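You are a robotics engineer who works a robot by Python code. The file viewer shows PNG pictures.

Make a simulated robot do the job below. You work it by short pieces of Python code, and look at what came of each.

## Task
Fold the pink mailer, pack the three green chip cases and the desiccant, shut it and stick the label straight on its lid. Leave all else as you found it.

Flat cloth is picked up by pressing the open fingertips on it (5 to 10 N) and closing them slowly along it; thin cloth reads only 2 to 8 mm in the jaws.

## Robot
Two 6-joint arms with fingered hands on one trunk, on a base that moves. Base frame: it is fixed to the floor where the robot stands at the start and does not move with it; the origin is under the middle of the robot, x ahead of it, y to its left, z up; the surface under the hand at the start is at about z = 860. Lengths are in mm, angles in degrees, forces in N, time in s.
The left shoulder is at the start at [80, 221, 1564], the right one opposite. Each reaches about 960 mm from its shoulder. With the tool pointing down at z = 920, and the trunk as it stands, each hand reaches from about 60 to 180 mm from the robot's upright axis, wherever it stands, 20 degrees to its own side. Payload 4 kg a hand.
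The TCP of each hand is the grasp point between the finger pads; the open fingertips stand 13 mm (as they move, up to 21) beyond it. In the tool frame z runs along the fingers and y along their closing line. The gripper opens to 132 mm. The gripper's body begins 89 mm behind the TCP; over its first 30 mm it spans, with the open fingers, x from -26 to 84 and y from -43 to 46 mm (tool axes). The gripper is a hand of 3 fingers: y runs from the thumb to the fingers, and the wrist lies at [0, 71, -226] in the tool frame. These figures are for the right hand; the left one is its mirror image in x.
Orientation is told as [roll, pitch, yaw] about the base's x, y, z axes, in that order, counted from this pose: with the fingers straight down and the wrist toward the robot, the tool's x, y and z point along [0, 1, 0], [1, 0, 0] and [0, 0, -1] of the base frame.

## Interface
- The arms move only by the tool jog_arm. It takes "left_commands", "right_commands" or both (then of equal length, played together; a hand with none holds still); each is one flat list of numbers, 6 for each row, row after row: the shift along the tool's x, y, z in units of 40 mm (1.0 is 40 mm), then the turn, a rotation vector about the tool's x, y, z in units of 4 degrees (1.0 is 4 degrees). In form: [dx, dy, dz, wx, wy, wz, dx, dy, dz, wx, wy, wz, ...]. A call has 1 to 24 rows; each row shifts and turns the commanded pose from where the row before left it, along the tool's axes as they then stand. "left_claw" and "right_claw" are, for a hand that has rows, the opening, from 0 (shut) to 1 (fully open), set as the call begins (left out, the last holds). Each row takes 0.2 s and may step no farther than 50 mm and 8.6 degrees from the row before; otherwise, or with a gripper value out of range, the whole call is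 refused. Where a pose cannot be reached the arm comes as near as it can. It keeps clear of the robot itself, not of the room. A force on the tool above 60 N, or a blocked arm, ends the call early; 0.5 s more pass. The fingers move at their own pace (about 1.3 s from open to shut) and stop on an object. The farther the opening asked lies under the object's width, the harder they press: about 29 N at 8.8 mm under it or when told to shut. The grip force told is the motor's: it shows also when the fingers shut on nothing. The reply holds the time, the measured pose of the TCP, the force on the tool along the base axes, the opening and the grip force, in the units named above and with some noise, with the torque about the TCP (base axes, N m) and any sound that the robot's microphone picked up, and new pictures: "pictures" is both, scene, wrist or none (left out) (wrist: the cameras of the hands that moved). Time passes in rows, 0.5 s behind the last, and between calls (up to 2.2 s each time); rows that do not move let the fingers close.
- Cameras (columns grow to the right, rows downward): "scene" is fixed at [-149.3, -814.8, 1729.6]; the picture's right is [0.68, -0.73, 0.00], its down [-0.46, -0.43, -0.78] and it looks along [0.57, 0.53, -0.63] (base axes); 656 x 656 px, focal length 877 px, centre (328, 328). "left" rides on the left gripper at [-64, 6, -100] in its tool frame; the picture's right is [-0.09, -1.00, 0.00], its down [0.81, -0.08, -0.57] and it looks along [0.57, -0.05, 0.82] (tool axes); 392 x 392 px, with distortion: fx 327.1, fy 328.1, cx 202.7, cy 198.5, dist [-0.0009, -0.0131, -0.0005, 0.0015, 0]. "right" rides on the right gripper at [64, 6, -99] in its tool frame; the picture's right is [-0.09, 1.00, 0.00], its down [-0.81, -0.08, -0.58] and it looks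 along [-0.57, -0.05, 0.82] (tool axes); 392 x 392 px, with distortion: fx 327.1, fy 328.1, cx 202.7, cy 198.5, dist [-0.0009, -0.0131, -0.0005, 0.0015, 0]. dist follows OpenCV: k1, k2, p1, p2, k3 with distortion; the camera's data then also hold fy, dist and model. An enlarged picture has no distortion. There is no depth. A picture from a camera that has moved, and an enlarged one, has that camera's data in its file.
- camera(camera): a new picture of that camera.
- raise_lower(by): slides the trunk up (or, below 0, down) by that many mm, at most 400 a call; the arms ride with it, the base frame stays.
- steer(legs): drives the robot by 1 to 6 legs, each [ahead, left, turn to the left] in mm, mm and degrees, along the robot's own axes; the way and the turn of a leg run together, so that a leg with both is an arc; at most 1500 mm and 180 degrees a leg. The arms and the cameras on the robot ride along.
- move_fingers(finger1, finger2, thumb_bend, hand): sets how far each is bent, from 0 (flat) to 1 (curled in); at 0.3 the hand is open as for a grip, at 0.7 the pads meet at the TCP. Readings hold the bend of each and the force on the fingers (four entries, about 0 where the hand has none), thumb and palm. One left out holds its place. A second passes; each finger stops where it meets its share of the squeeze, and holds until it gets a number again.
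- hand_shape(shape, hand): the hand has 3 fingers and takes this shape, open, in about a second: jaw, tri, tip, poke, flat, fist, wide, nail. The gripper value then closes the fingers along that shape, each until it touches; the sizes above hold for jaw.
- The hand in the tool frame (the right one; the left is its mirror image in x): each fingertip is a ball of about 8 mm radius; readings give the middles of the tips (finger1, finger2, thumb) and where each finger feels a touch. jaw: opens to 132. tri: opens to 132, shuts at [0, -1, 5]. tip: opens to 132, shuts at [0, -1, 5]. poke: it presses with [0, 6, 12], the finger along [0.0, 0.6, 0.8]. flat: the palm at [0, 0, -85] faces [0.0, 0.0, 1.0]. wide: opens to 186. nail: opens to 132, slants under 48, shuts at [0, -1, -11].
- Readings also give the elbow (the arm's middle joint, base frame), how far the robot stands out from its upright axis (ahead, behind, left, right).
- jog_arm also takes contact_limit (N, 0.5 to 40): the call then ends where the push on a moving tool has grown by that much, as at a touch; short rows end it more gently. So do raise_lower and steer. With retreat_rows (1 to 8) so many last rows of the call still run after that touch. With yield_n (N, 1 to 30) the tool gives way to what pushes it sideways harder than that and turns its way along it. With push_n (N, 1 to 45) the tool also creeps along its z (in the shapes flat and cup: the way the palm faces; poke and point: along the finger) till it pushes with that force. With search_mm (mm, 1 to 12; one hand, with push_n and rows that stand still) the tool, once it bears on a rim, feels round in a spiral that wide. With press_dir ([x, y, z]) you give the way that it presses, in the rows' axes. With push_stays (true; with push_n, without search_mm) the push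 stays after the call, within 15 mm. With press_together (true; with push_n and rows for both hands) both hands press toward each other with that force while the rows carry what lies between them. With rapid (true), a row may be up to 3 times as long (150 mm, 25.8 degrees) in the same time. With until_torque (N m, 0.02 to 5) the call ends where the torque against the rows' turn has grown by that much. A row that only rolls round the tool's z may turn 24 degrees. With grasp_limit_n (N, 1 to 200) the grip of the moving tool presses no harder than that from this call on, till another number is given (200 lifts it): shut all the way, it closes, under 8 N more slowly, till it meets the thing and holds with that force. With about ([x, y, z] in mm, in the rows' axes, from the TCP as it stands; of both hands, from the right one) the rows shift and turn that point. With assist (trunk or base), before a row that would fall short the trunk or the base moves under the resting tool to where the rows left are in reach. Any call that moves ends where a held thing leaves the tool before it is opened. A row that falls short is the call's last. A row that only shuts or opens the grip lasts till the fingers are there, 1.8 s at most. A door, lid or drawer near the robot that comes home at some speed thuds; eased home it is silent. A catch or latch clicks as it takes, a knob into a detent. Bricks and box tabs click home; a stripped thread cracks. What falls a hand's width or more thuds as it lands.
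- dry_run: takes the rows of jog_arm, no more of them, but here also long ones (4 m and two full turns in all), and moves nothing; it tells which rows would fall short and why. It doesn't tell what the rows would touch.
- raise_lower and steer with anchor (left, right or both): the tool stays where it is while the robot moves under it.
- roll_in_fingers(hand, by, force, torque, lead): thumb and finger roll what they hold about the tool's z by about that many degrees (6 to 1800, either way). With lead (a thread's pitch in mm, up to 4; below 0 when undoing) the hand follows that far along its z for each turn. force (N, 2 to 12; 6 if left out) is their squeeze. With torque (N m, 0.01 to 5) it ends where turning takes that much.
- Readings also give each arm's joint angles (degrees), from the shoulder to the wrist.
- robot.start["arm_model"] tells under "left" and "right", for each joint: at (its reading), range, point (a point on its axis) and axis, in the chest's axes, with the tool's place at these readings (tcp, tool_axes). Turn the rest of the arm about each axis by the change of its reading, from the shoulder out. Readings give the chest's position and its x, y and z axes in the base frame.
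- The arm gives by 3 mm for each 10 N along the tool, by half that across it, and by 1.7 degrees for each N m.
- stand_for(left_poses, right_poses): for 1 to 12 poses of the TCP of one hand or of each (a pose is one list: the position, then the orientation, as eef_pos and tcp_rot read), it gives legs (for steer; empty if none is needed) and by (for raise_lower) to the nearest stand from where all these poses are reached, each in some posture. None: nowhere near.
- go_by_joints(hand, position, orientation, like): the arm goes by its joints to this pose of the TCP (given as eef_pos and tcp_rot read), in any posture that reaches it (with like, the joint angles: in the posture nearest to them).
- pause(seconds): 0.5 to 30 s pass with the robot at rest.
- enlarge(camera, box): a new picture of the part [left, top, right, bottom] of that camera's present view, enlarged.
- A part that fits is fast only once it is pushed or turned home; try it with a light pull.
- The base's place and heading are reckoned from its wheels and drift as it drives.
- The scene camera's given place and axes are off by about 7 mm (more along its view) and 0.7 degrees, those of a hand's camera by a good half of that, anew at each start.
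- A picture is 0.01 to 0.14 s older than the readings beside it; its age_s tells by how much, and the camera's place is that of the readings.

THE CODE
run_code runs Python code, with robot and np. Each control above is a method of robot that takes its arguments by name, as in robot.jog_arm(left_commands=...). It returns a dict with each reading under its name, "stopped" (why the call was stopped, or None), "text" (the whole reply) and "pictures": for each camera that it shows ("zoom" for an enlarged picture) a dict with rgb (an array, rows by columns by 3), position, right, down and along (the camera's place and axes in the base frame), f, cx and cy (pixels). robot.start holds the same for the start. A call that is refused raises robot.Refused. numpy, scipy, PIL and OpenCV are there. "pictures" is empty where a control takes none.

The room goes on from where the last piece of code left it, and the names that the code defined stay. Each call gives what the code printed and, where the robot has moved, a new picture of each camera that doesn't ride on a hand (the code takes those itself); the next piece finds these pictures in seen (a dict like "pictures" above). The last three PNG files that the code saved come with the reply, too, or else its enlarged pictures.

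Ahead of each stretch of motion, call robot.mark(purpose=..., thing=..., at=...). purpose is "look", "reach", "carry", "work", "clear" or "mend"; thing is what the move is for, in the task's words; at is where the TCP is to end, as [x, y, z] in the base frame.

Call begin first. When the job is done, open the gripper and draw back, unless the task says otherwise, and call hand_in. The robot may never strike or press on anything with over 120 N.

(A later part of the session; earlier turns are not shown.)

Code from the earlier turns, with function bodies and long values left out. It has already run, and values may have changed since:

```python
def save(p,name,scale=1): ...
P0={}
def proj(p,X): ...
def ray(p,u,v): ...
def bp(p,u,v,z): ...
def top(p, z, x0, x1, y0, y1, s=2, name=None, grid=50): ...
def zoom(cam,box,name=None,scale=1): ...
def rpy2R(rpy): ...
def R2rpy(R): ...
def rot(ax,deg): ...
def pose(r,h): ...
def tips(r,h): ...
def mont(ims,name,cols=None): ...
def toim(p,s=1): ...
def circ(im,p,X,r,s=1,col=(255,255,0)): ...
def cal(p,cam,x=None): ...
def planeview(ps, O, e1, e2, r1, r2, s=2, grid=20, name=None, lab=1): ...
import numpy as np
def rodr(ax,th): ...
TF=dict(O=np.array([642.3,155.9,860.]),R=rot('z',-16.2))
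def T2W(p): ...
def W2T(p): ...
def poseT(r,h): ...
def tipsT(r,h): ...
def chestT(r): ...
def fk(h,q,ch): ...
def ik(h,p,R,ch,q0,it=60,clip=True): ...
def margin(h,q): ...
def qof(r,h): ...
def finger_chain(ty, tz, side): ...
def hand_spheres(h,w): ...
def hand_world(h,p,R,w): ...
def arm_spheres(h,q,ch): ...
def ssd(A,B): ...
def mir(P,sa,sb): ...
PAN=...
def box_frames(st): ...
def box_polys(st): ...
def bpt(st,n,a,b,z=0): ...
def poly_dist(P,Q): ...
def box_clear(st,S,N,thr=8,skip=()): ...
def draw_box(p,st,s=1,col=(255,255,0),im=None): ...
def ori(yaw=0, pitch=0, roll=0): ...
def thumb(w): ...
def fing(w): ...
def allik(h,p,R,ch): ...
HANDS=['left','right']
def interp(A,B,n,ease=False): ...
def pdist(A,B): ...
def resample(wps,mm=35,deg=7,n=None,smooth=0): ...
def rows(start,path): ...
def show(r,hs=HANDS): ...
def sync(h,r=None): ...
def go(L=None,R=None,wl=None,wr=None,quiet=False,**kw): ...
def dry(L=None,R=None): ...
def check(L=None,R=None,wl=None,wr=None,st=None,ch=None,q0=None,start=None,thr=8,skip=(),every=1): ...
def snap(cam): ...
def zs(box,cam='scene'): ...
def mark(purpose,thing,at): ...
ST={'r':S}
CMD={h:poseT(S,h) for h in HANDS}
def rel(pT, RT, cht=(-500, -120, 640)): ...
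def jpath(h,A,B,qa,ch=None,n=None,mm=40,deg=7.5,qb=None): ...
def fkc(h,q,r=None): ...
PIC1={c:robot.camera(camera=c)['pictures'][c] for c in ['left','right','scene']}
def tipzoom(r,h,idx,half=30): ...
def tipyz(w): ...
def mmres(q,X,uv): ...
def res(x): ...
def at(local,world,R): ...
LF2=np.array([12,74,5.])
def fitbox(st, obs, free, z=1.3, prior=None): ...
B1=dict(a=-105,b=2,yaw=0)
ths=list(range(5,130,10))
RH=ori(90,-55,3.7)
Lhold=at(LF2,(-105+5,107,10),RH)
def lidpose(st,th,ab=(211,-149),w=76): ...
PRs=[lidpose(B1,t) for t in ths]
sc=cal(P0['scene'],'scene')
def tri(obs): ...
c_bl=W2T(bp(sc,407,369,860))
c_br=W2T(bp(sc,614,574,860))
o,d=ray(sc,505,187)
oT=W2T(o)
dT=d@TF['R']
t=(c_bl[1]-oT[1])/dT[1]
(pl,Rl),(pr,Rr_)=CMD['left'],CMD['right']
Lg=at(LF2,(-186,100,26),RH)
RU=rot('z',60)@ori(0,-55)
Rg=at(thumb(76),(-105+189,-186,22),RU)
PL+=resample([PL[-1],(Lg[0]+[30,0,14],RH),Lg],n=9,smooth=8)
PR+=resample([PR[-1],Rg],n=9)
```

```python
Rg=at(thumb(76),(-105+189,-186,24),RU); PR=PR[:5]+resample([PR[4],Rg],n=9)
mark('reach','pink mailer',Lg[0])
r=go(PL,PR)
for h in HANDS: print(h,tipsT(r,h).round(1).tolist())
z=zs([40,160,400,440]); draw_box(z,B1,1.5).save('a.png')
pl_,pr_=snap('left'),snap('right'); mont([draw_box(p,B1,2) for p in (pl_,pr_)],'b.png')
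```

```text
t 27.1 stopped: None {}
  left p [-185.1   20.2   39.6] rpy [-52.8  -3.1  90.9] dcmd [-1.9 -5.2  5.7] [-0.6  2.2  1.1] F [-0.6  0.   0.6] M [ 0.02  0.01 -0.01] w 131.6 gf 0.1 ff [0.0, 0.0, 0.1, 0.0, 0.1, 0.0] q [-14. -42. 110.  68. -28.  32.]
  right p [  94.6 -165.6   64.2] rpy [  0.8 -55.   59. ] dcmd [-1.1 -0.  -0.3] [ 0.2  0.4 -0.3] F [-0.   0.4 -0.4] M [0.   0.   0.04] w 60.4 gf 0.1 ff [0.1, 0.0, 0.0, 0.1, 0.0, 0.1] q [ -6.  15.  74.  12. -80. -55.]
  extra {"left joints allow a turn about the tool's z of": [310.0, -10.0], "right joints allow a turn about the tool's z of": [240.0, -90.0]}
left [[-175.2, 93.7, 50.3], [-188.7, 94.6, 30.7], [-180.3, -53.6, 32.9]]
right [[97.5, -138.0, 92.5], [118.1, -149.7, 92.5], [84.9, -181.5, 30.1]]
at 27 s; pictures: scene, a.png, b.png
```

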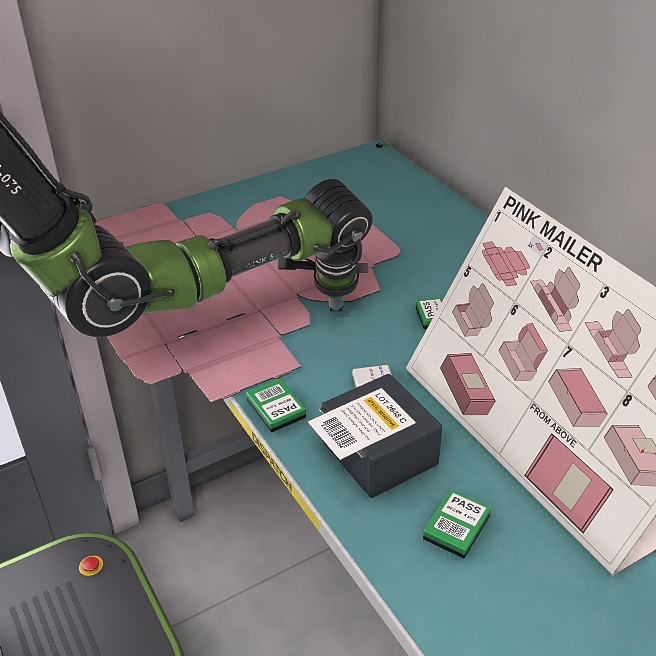

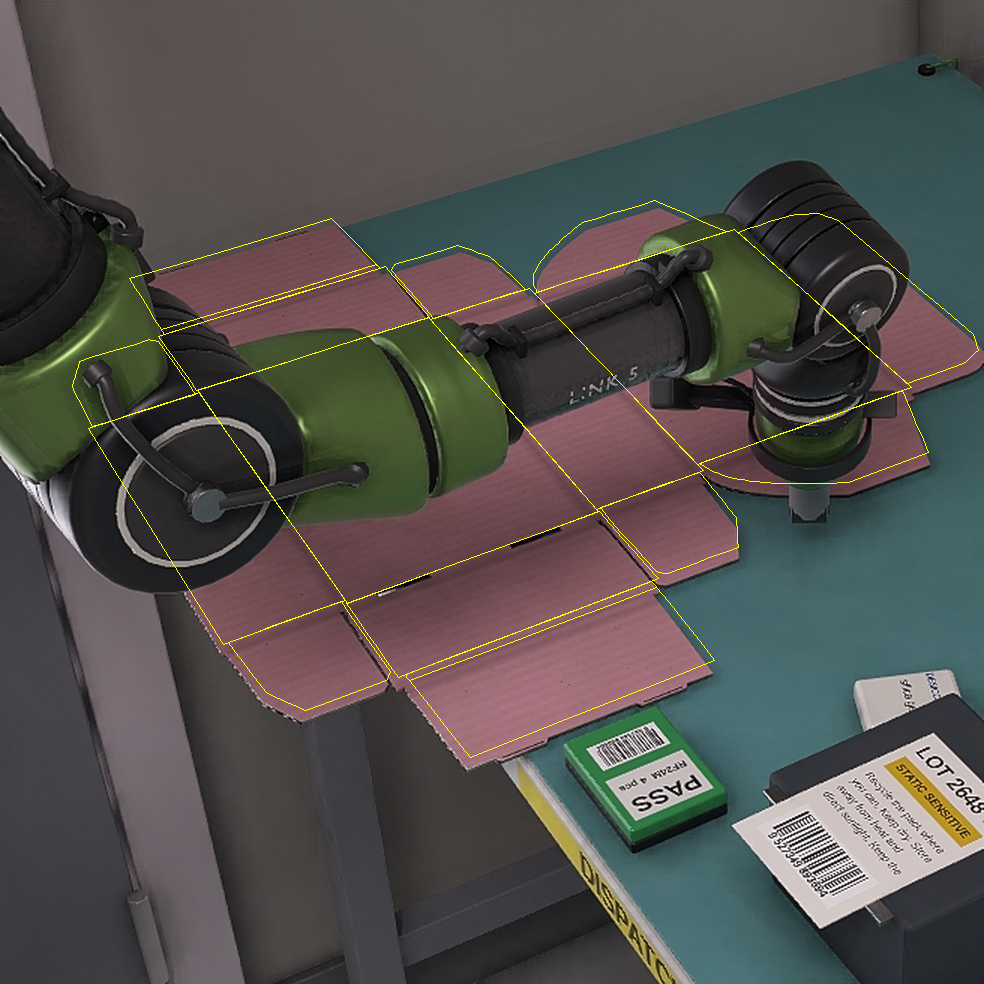

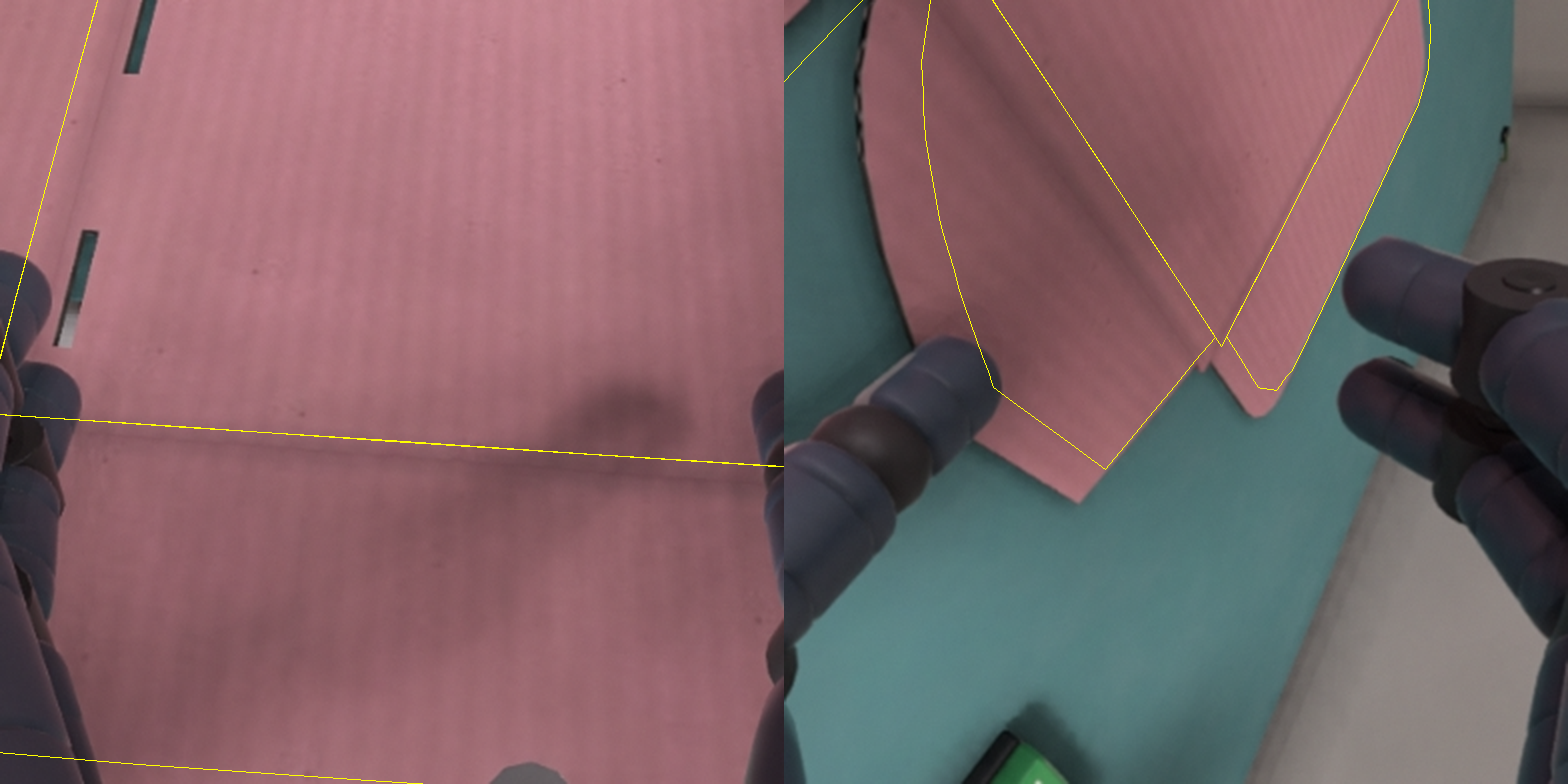

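```python
BX=fitbox(B1,[(z,1.5,'iR',(-73.7,-276),(470,766)),(z,1.5,'iR',(73.7,-276),(711,672)),(z,1.5,'wR',(278.5,-177),(929,464)),(z,1.5,'wL',(278.5,177),(653,208)),(z,1.5,'eFR',(-134,-196),(303,719)),
 (pl_,2,'base',(25.5,117.5),(131,73)),(pl_,2,'base',(-25.5,117.5),(90,231)),(pl_,2,'base',(-58.5,117.5),(62,346)),(pr_,2,'wR',(278.5,-177),(1080-784,502))],['a','b','yaw'])
mont([draw_box(p,BX,2) for p in (pl_,pr_)],'b.png')
print(W2T(bp(pl_,70/2,303/2,860)))
```

```text
{'a': -109.1, 'b': -7.8, 'yaw': -0.4} res [-1.4  2.4  2.1  0.6  1.7 -0.4  4.1 -0.6 -0.3  1.6 -0.7  1.1  0.  -0.1 -0.2  0.1  0.8 -1.2]
[-153.76  112.1     0.  ]
at 27 s; pictures: b.png
```

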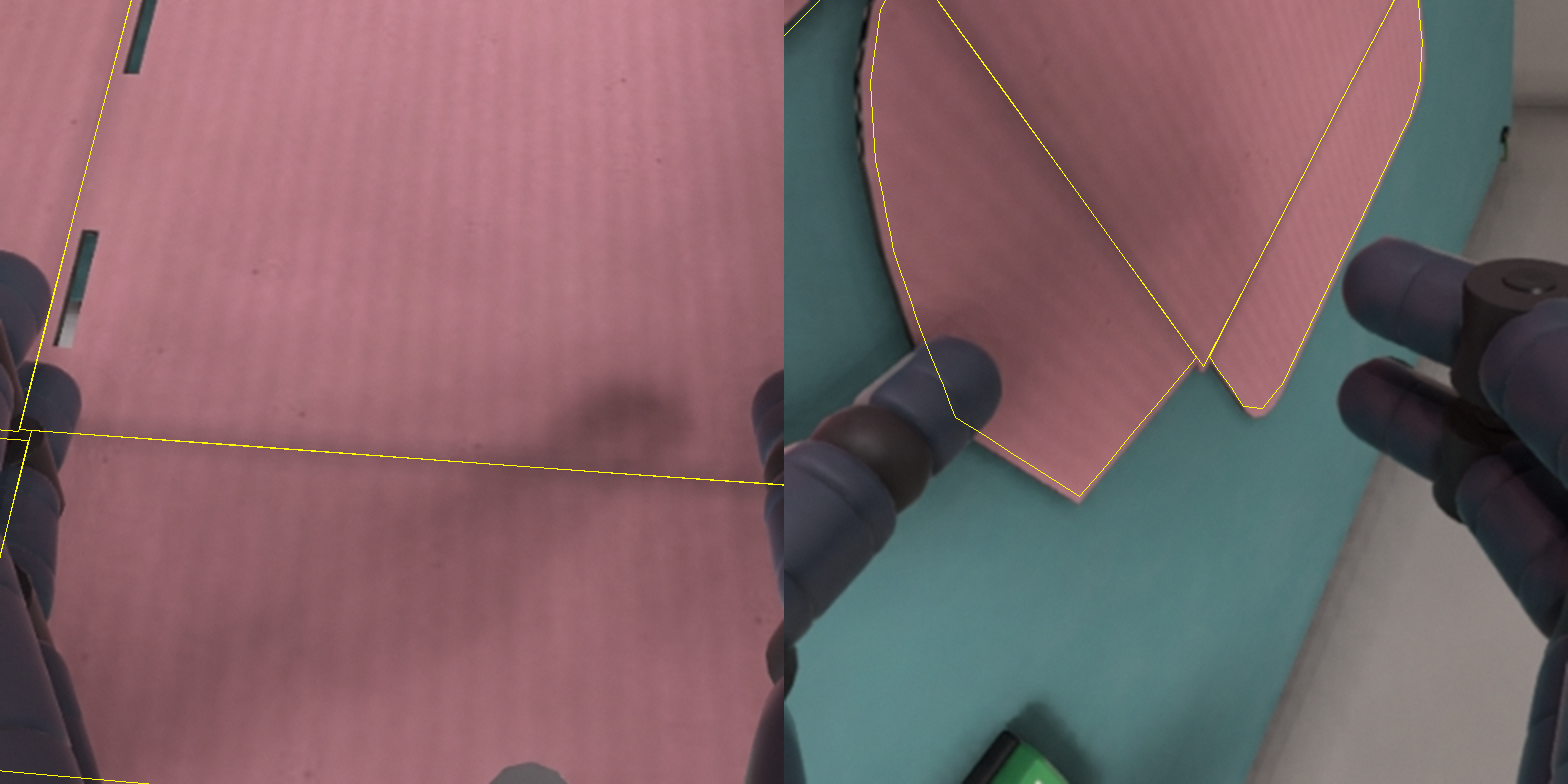

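```python
for h in HANDS: sync(h)
Lg=at(LF2,(-186,88,14),RH); Rg=at(thumb(76),(76,-197,13.5),RU)
PL=resample([CMD['left'],Lg],n=4)+resample([Lg,at(LF2,(-186,88,3.5),RH)],n=5)
PR=resample([CMD['right'],(Rg[0]+[0,0,8],RU),Rg],n=4)
mark('work','pink mailer',PL[-1][0])
r=go(PL,PR,wr=76)
for h in HANDS: print(h,tipsT(r,h).round(1).tolist())
z=zs([40,130,430,440]); draw_box(z,BX,1.5).save('a.png')
pl_,pr_=snap('left'),snap('right'); mont([draw_box(p,BX,2) for p in (pl_,pr_)],'b.png')
```

```text
t 29.6 stopped: None {}
  left p [-180.3   11.8   13.8] rpy [-55.2  -3.1  90. ] dcmd [ 2.9 -1.6  2.4] [-0.6 -0.2  0. ] F [-0.4  0.8  5. ] M [-0.29  0.02 -0.02] w 131.1 gf 0.0 ff [0.0, 0.3, 0.1, 0.1, 4.2, 0.1] q [-17. -39. 102.  80. -24.  19.]
  right p [  87.2 -176.    51.5] rpy [  0.  -54.8  60.1] dcmd [-0.6  0.6 -2.5] [-0.2  0.1  0.1] F [ 0.9 -0.5  0.3] M [-0.05 -0.   -0.02] w 75.2 gf 0.1 ff [0.0, 0.0, 0.1, 0.0, 0.1, 0.0] q [ -5.  14.  74.  12. -79. -57.]
  extra {'left_touch': [None, [17.3, 73.9, 9.5], [5.3, -81.6, 9.9]], "left joints allow a turn about the tool's z of": [320.0, 0.0], "right joints allow a turn about the tool's z of": [240.0, -90.0]}
left [[-169.5, 85.1, 25.0], [-183.7, 85.5, 5.0], [-176.6, -62.1, 7.2]]
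right [[92.1, -144.5, 85.0], [112.7, -156.4, 85.6], [75.0, -197.0, 11.0]]
at 30 s; pictures: scene, a.png, b.png
```

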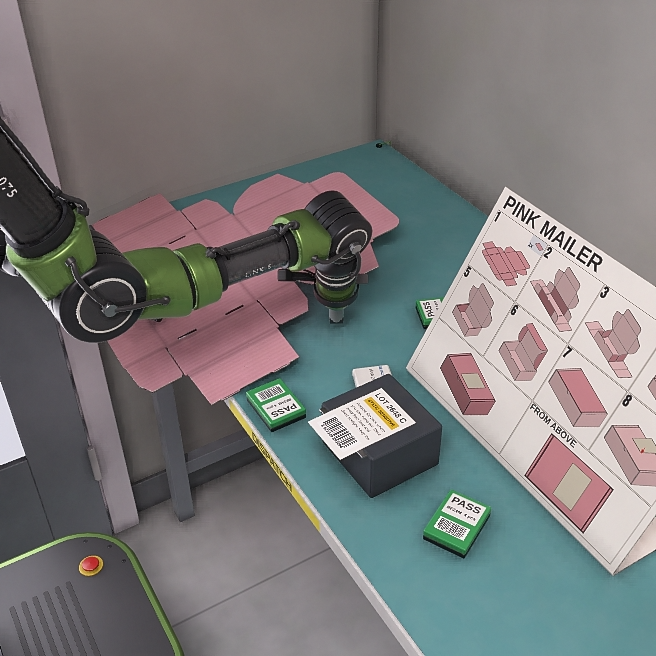

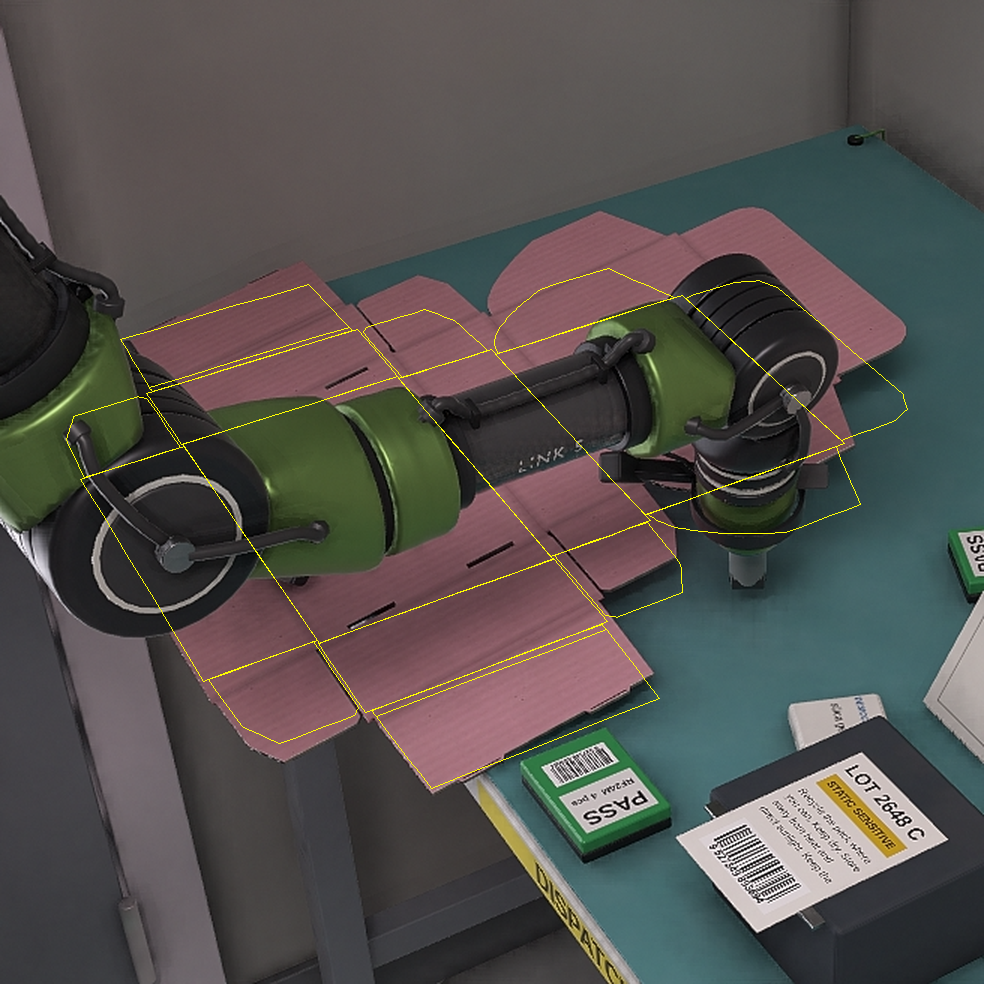

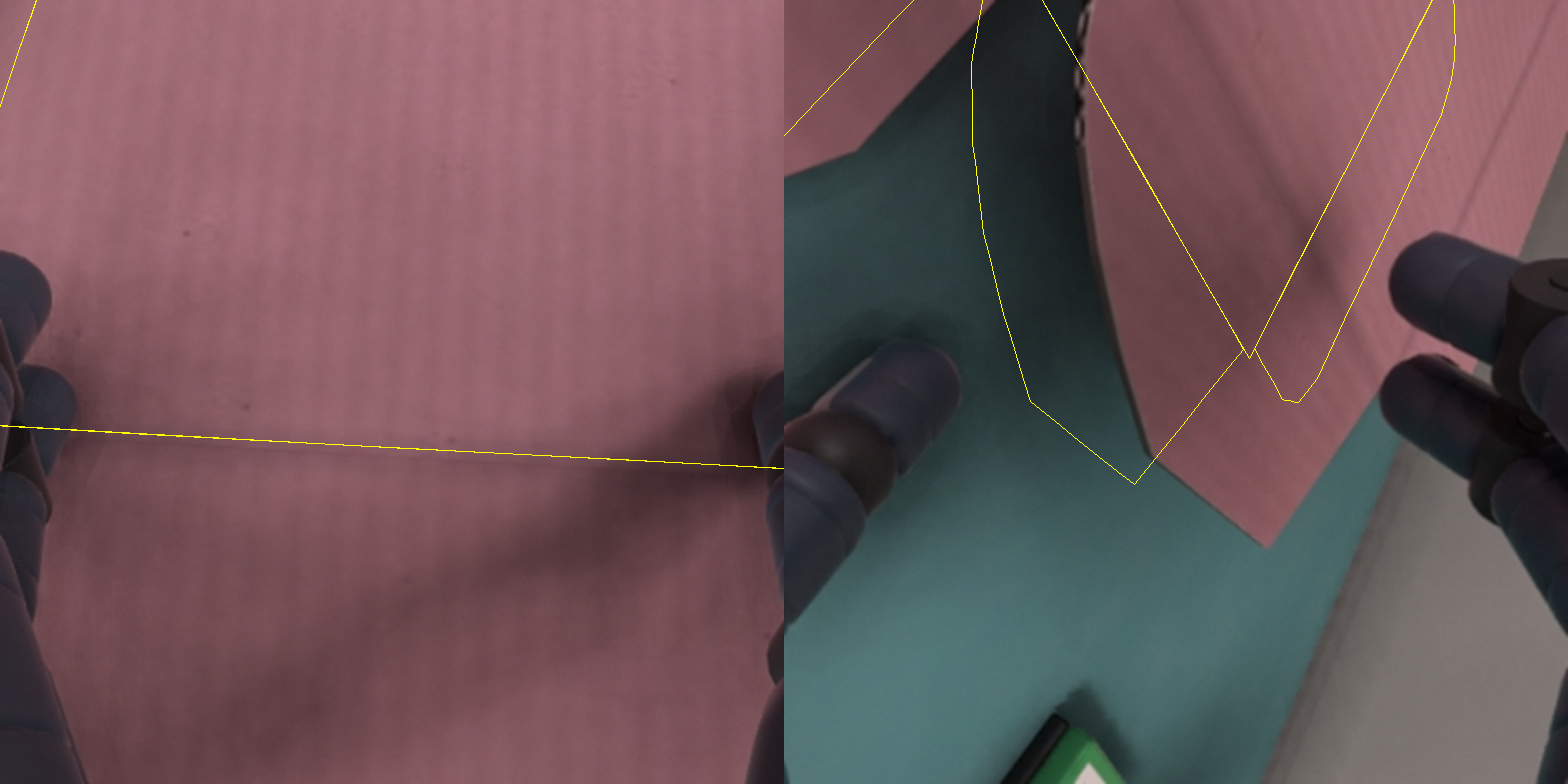

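```python
def box_frames(st):
    Rb=rot('z',st.get('yaw',0)); tb=np.array([st.get('a',0),st.get('b',0),1.4+st.get('z',0)])
    if st.get('tilt',0):
        Rt=rot('y',-st['tilt']); c=np.array([-154.,0,0]); Rb=Rt@Rb; tb=c+Rt@(tb-c)
    Fr={'base':(Rb,tb)}
    for n,(par,pt,ax,_) in PAN.items():
        if par is None: continue
        Rp,tp=Fr[par]; Ri=rodr(np.r_[ax,0.],np.radians(st.get(n,0))); c=np.r_[pt,0.]
        Fr[n]=(Rp@Ri,tp+Rp@(c-Ri@c))
    return Fr
Bt=fitbox(BX,[(z,1.5,'iR',(73.7,-276),(652,671)),(z,1.5,'eBR',(134,-196),(677,558)),(z,1.5,'wL',(278.5,177),(598,212)),(z,1.5,'iL',(73.7,276),(303,262)),(z,1.5,'eFR',(-134,-196),(283,760)),(pr_,2,'wR',(278.5,-177),(1268-784,548)),(pr_,2,'wR',(221,-177),(1152-784,458))],['tilt','B','lid'])
print(bpt(Bt,'wR',201,-166,-1.4),bpt(Bt,'wR',211,-149,-1.4))
sync('right')
Rg=at(thumb(76),(99,-157,13),RU)
PR=resample([CMD['right'],Rg],n=4)
check(None,PR,132,76,st=Bt,thr=10,skip=('base',))
mark('reach','pink mailer',Rg[0])
r=go(R=PR); print(tipsT(r,'right').round(1))
pr_=snap('right'); draw_box(pr_,Bt,2).save('a.png')
```

```text
{'tilt': 9.4, 'B': -2.6, 'lid': 1.8} res [ 2.1  1.6  0.4  0.3  1.5  0.3 -0.5 -0.8  0.6  0.2  0.7 -1.6  1.4 -1.8]
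[  88.13 -175.01   36.33] [  98.12 -158.07   37.85]
 0 | l [-183   13   11] q[-17 -38 102  78 -24  21] l{F: (f2tip, -1.6)} | r [  93 -166   52] q[ -6  16  71  12 -78 -56] tab3 
 1 l{F: (f2tip, -1.6)} | r [  99 -156   53] q[ -7  17  69  12 -77 -55] tab4 
 2 l{F: (f2tip, -1.6)} | r [ 105 -146   53] q[ -8  18  67  12 -77 -54] tab4 
 3 l{F: (f2tip, -1.6)} | r [ 111 -137   54] q[ -9  19  65  12 -76 -53] tab5 r{wR: (th, 7.3)} 
t 31.6 stopped: None {}
  left p [-180.1   11.8   13.7] rpy [-55.2  -3.2  90. ] dcmd [ 3.1 -1.5  2.3] [-0.5 -0.2  0. ] F [ 0.  -0.1  4.9] M [-0.28  0.    0.04] w 130.5 gf 0.1 ff [0.1, 0.7, 0.1, 0.1, 3.8, 0.0] q [-18. -39. 102.  80. -24.  19.]
  right p [ 112.  -137.7   52.8] rpy [  0.  -54.8  60.1] dcmd [ 1.2 -1.  -0.7] [-0.2  0.1  0.1] F [-0.1 -0.1  0.3] M [ 0.   -0.01 -0.02] w 75.2 gf 0.0 ff [0.1, 0.1, 0.0, 0.0, 0.1, 0.1] q [ -9.  18.  67.  12. -76. -53.]
  extra {'left_touch': [None, [17.8, 76.9, 11.1], [4.3, -82.7, 8.6]], "right joints allow a turn about the tool's z of": [240.0, -90.0]}
[[ 116.9 -106.2   86.3]
 [ 137.4 -118.    86.9]
 [  99.8 -158.7   12.3]]
at 32 s; pictures: scene, a.png
```

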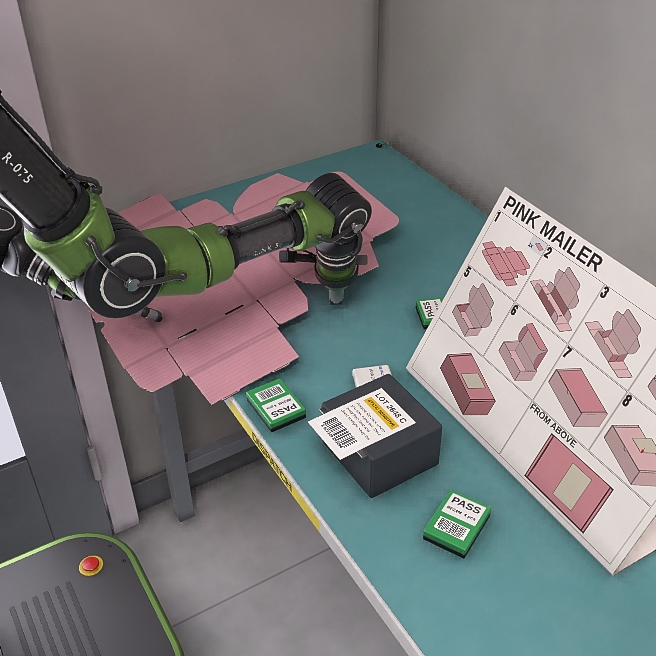

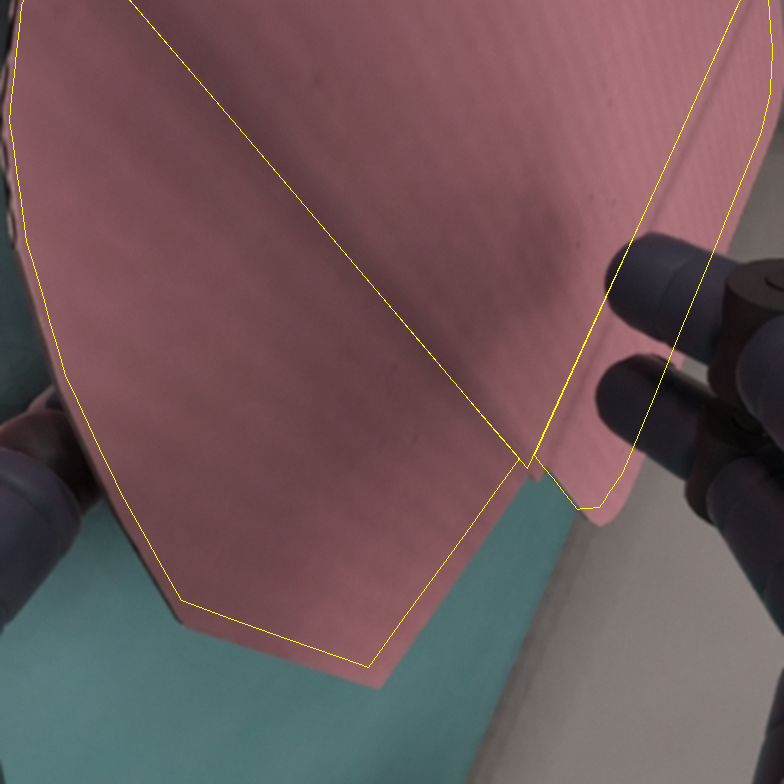

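```python
Lg=at(LF2,(-82,92,23),RH)
PL=resample([CMD['left'],(CMD['left'][0]+[2,0,10],RH)],n=2)+resample([(CMD['left'][0]+[2,0,10],RH),(CMD['left'][0]+[25,0,24],RH),(Lg[0]+[-20,0,6],RH),Lg],n=5,smooth=4)
mark('work','pink mailer',at(LF2,(-82,92,10),RH)[0])
r=go(L=PL)
def pdir(h,d): return [float(x) for x in CMD[h][1].T@np.array(d,float)]
r=go(L=[CMD['left']]*8,push_n=16,press_dir=pdir('left',[0,0,-1]),push_stays=True)
print(tipsT(r,'left').round(1))
z=zs([40,130,430,440]); draw_box(z,dict(BX,B=10),1.5).save('a.png')
pl_,pr_=snap('left'),snap('right'); mont([draw_box(p,dict(BX,B=10),2) for p in (pl_,pr_)],'b.png')
```

```text
t 33.5 stopped: None {}
  left p [-75.6  17.   32.6] rpy [-55.2  -3.9  90. ] dcmd [ 3.6 -0.3  1.7] [ 0.2 -0.2  0. ] F [ 0.1 -1.2  1. ] M [0.01 0.01 0.02] w 131.4 gf 0.0 ff [0.0, 0.0, 0.0, 0.1, 0.1, 0.1] q [ -7. -26. 100.  64. -36.  33.]
  right p [ 112.4 -139.    53.6] rpy [  0.  -54.8  60.1] dcmd [ 1.7 -2.3  0.1] [-0.2  0.1  0.1] F [-0.1  0.1  0.4] M [ 0.02 -0.06 -0.01] w 75.2 gf 0.1 ff [0.1, 0.0, 0.0, 0.0, 0.4, 0.1] q [ -9.  18.  67.  12. -76. -53.]
  extra {'right_touch': [None, None, [0.5, -44.3, -22.0]], "left joints allow a turn about the tool's z of": [290.0, -30.0]}
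t 35.8 stopped: None {}
  left p [-75.   16.3  17.2] rpy [-55.8  -3.4  90.1] dcmd [  4.2  -1.1 -13.7] [-0.3 -0.8  0.1] F [-1.6  0.7 16.3] M [-0.2  -0.02 -0.04] w 131.7 gf 0.0 ff [0.0, 7.0, 0.0, 0.1, 9.7, 0.0] q [ -6. -25.  97.  68. -35.  28.]
  right p [ 111.5 -138.8   53.6] rpy [  0.  -55.   60.1] dcmd [ 0.7 -2.2  0.1] [ 0.  -0.   0.1] F [ 0.6 -1.1 -2.1] M [ 0.05 -0.04  0.03] w 76.0 gf 0.1 ff [0.1, 0.0, 0.0, 0.0, 2.2, 0.0] q [ -9.  18.  67.  12. -76. -53.]
  extra {'left_mean force': [-0.66, 0.47, 9.05], 'left_still pressing with': 16, 'left_touch': [None, [15.7, 80.4, 11.6], [5.7, -83.0, 10.4]], 'right_mean force': [-0.2, 0.35, -1.61], 'right_touch': [None, None, [2.3, -44.0, -21.5]], "left joints allow a turn about the tool's z of": [290.0, -40.0]}
[[-64.4  89.5  28.9]
 [-78.3  90.1   8.7]
 [-71.1 -57.5  10.3]]
at 36 s; pictures: scene, a.png, b.png
```

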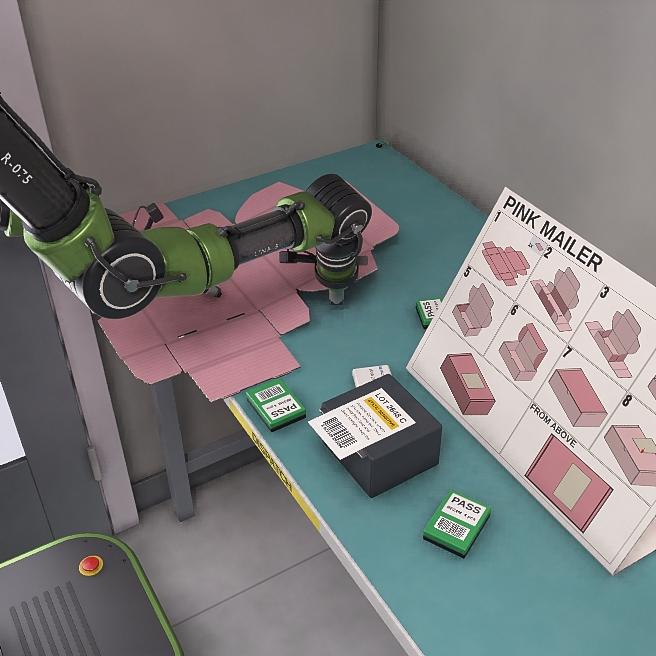

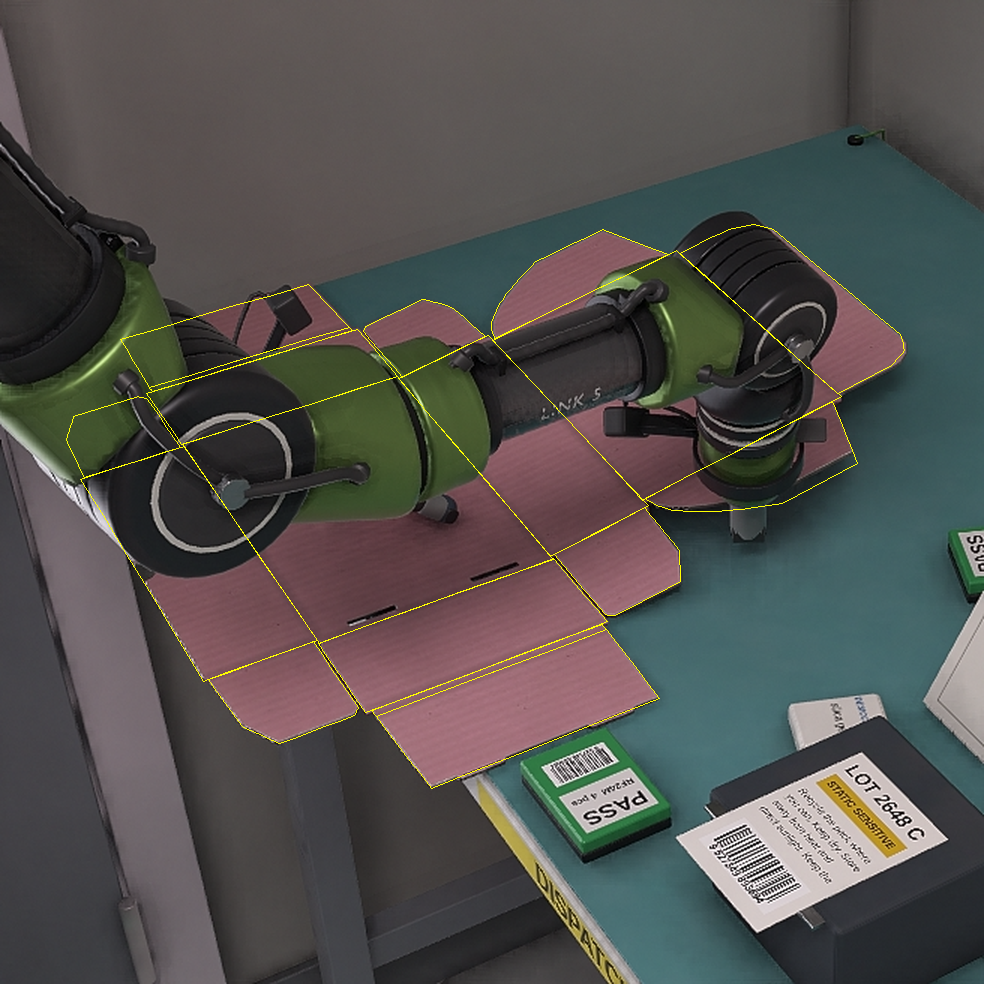

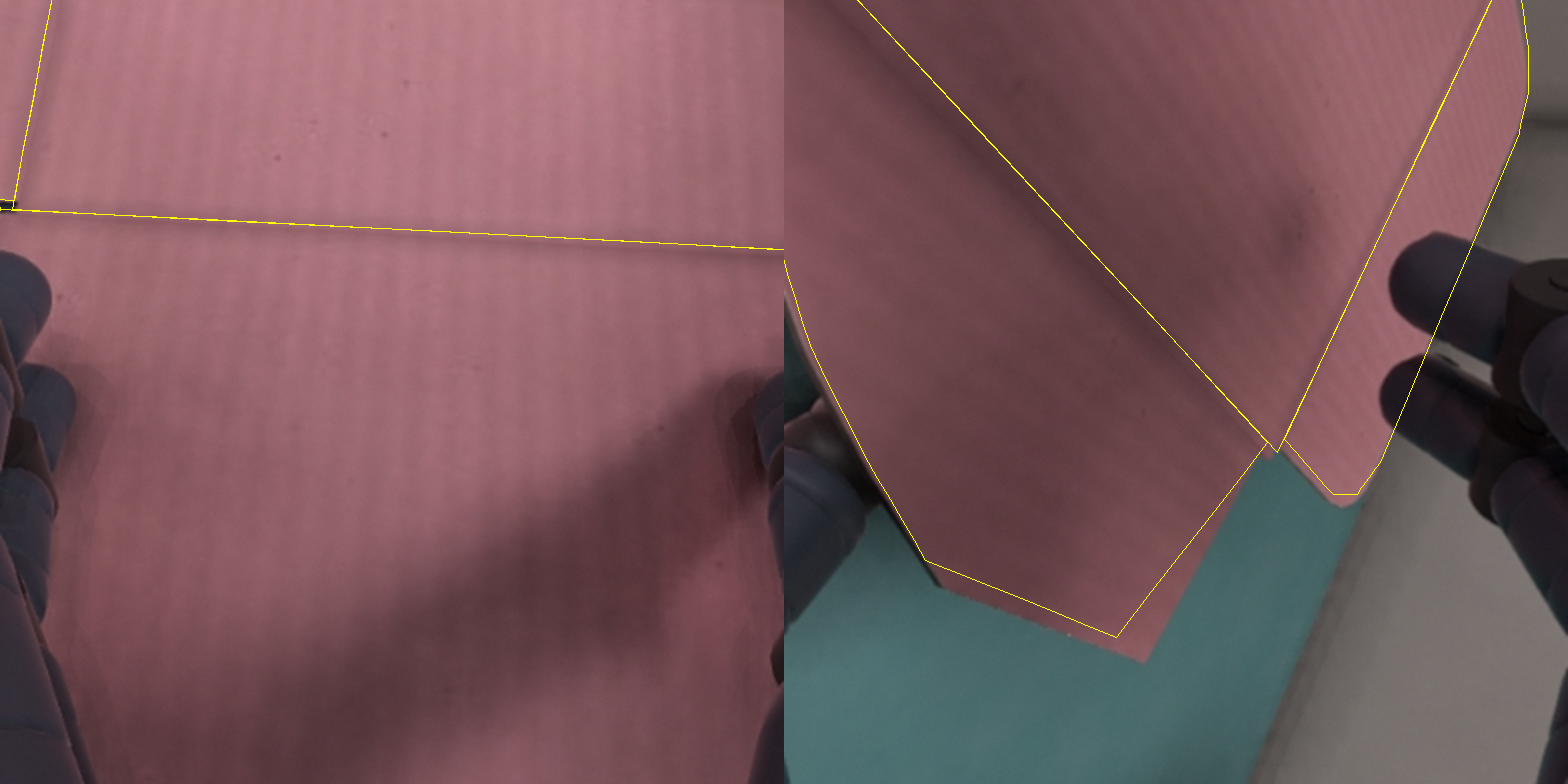

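```python
CMD['left']=(poseT(ST['r'],'left')[0]+[0,0,-3],CMD['left'][1])
sync('right')
def lidpose(st,th,w=76):
    s=dict(st); s['B']=th; t=np.clip((th-10)/60,0,1)
    ab=np.array([209,-149])*(1-t)+np.array([218,-137])*t
    Rrel=rot('z',60+32*t)@ori(0,-55-12*t)
    return at(thumb(w),bpt(s,'lid',ab[0],ab[1],-10.5),rot('y',-(th-10)*0.6)@Rrel)
ths=list(np.arange(15,101,5.67))
PR=[lidpose(BX,t) for t in ths]
check(None,PR,132,76,st=[dict(BX,B=t) for t in ths],thr=15,skip=('base','oL'),every=3); dry(None,PR)
print(max(pdist(a,b)[1] for a,b in zip([CMD['right']]+PR[:-1],PR)))
mark('work','pink mailer',PR[-1][0])
r=go(R=PR[:8]); print(tipsT(r,'right').round(1))
S1=dict(BX,B=ths[7])
z=zs([40,60,430,440]); draw_box(z,S1,1.5).save('a.png')
pl_,pr_=snap('left'),snap('right'); mont([draw_box(p,S1,2) for p in (pl_,pr_)],'b.png')
```

```text
0 | l [-75  16  14] q[ -6 -24  96  66 -36  29] tab-2 | r [ 106 -137   66] q[ -9  17  69  13 -75 -56] r{wR: (th, -5.5)} 
 3 | r [  84 -134  105] q[ -8  11  81  17 -71 -69] r{wR: (th, -7.3)} 
 6 | r [  52 -132  137] q[ -6   5  91  21 -68 -83] r{wR: (th, -6.8)} 
 9 | r [  11 -131  160] q[ -5   0  99  26 -66 -97] r{wR: (th, -4.4)} 
12 | r [ -34 -131  169] q[  -6  -10  107   28  -57 -104] r{wR: (th, -3.0)} 
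15 | r [ -80 -131  165] q[  -7  -19  112   32  -42 -113] r{wR: (th, -2.5)} 
every row is in reach
right fingertips at the last pose, as now bent (base frame): [[495.0, 87.0, 1038.0], [509.0, 84.0, 1057.0], [558.0, 31.0, 999.0]]
5.036064832219041
t 38.0 stopped: None {}
  left p [-74.8  16.   17.2] rpy [-55.8  -3.4  90. ] dcmd [ 0.2 -0.3  3. ] [-0.3 -0.8 -0. ] F [-2.2  2.1 15. ] M [-0.27 -0.04 -0.03] w 131.6 gf 0.2 ff [0.1, 6.0, 0.0, 0.1, 9.9, 0.1] q [ -6. -25.  97.  68. -36.  28.]
  right p [  39.2 -132.1  143.8] rpy [-52.2 -55.3 129.5] dcmd [ 0.2 -0.  -2.1] [-0.  -0.1 -0.2] F [ 1.  -4.5 -2.6] M [-0.09  0.   -0.05] w 74.5 gf 0.0 ff [0.0, 0.1, 0.0, 0.2, 4.2, 0.1] q [ -6.   2.  95.  23. -67. -87.]
  extra {'left_still pressing with': 16, 'left_touch': [None, [16.2, 79.4, 9.7], [5.1, -83.1, 9.8]], 'right_touch': [None, None, [2.3, -40.7, 3.9]], "right joints allow a turn about the tool's z of": [290.0, -60.0]}
[[  14.4 -106.8  173.5]
 [  35.1 -109.6  184.7]
 [  57.2 -149.6  103.8]]
at 38 s; pictures: scene, a.png, b.png
```

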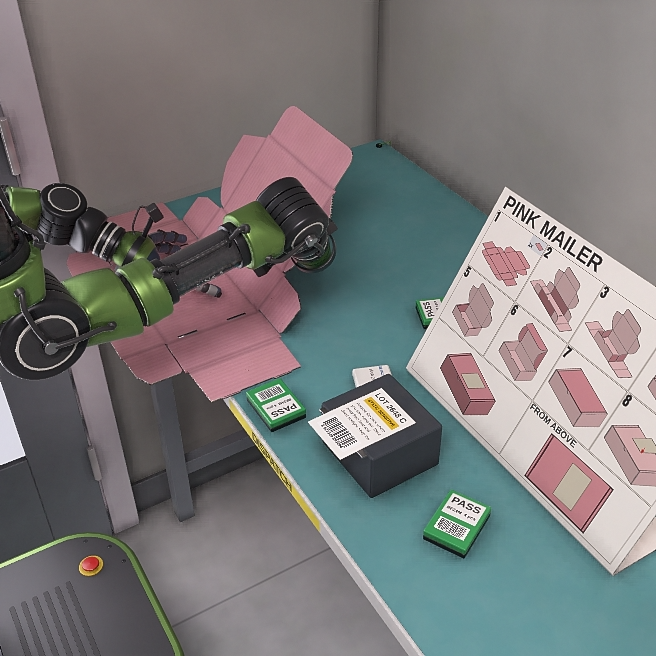

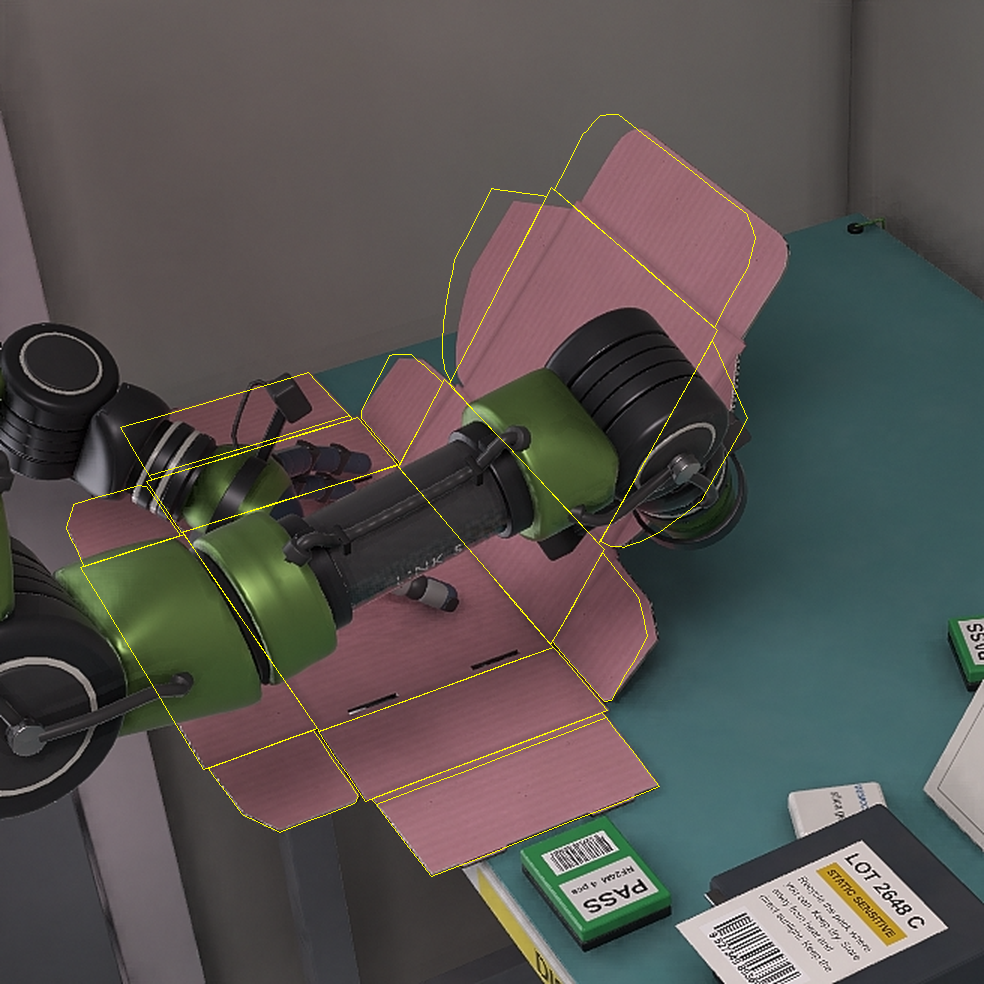

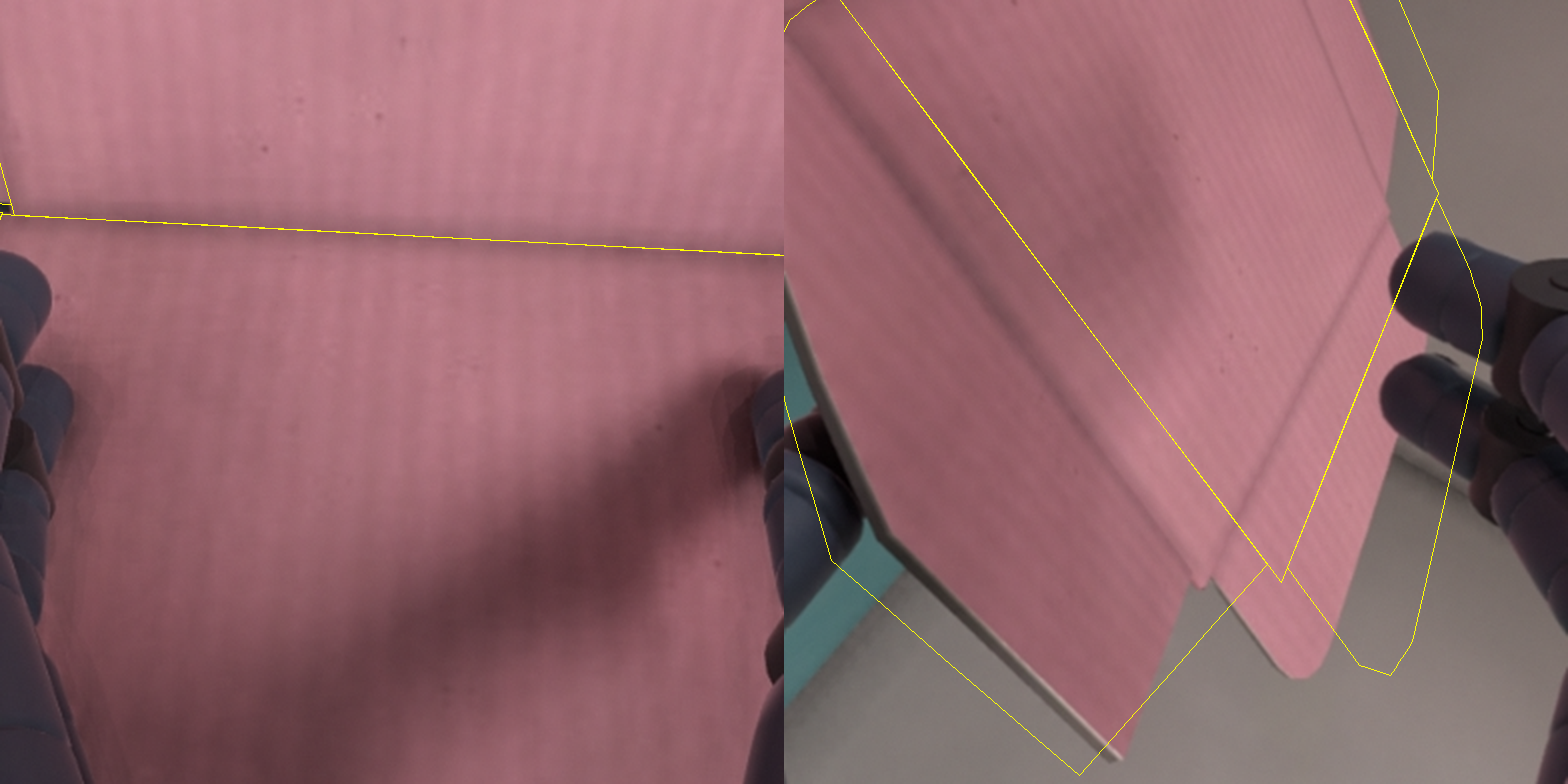

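```python
S1=fitbox(S1,[(z,1.5,'wL',(278.5,177),(514,201)),(z,1.5,'lid',(307.5,113),(579,202)),(z,1.5,'eBR',(134,-196),(657,635)),(pr_,2,'wR',(278.5,-177),(1123-784,757)),(pr_,2,'wR',(221,-177),(889-784,535)),(pr_,2,'lid',(307.5,-113),(1202-784,588))],['B','lid','wR'])
draw_box(z,S1,1.5).save('a.png')
```

```text
{'B': 46.4, 'lid': 2.4, 'wR': 23.5} res [ 0.8 -0.1 -0.3 -0.4 -1.   2.7 -2.3 -1.3  1.2 -0.3  0.8 -2.7]
at 38 s; pictures: a.png
```

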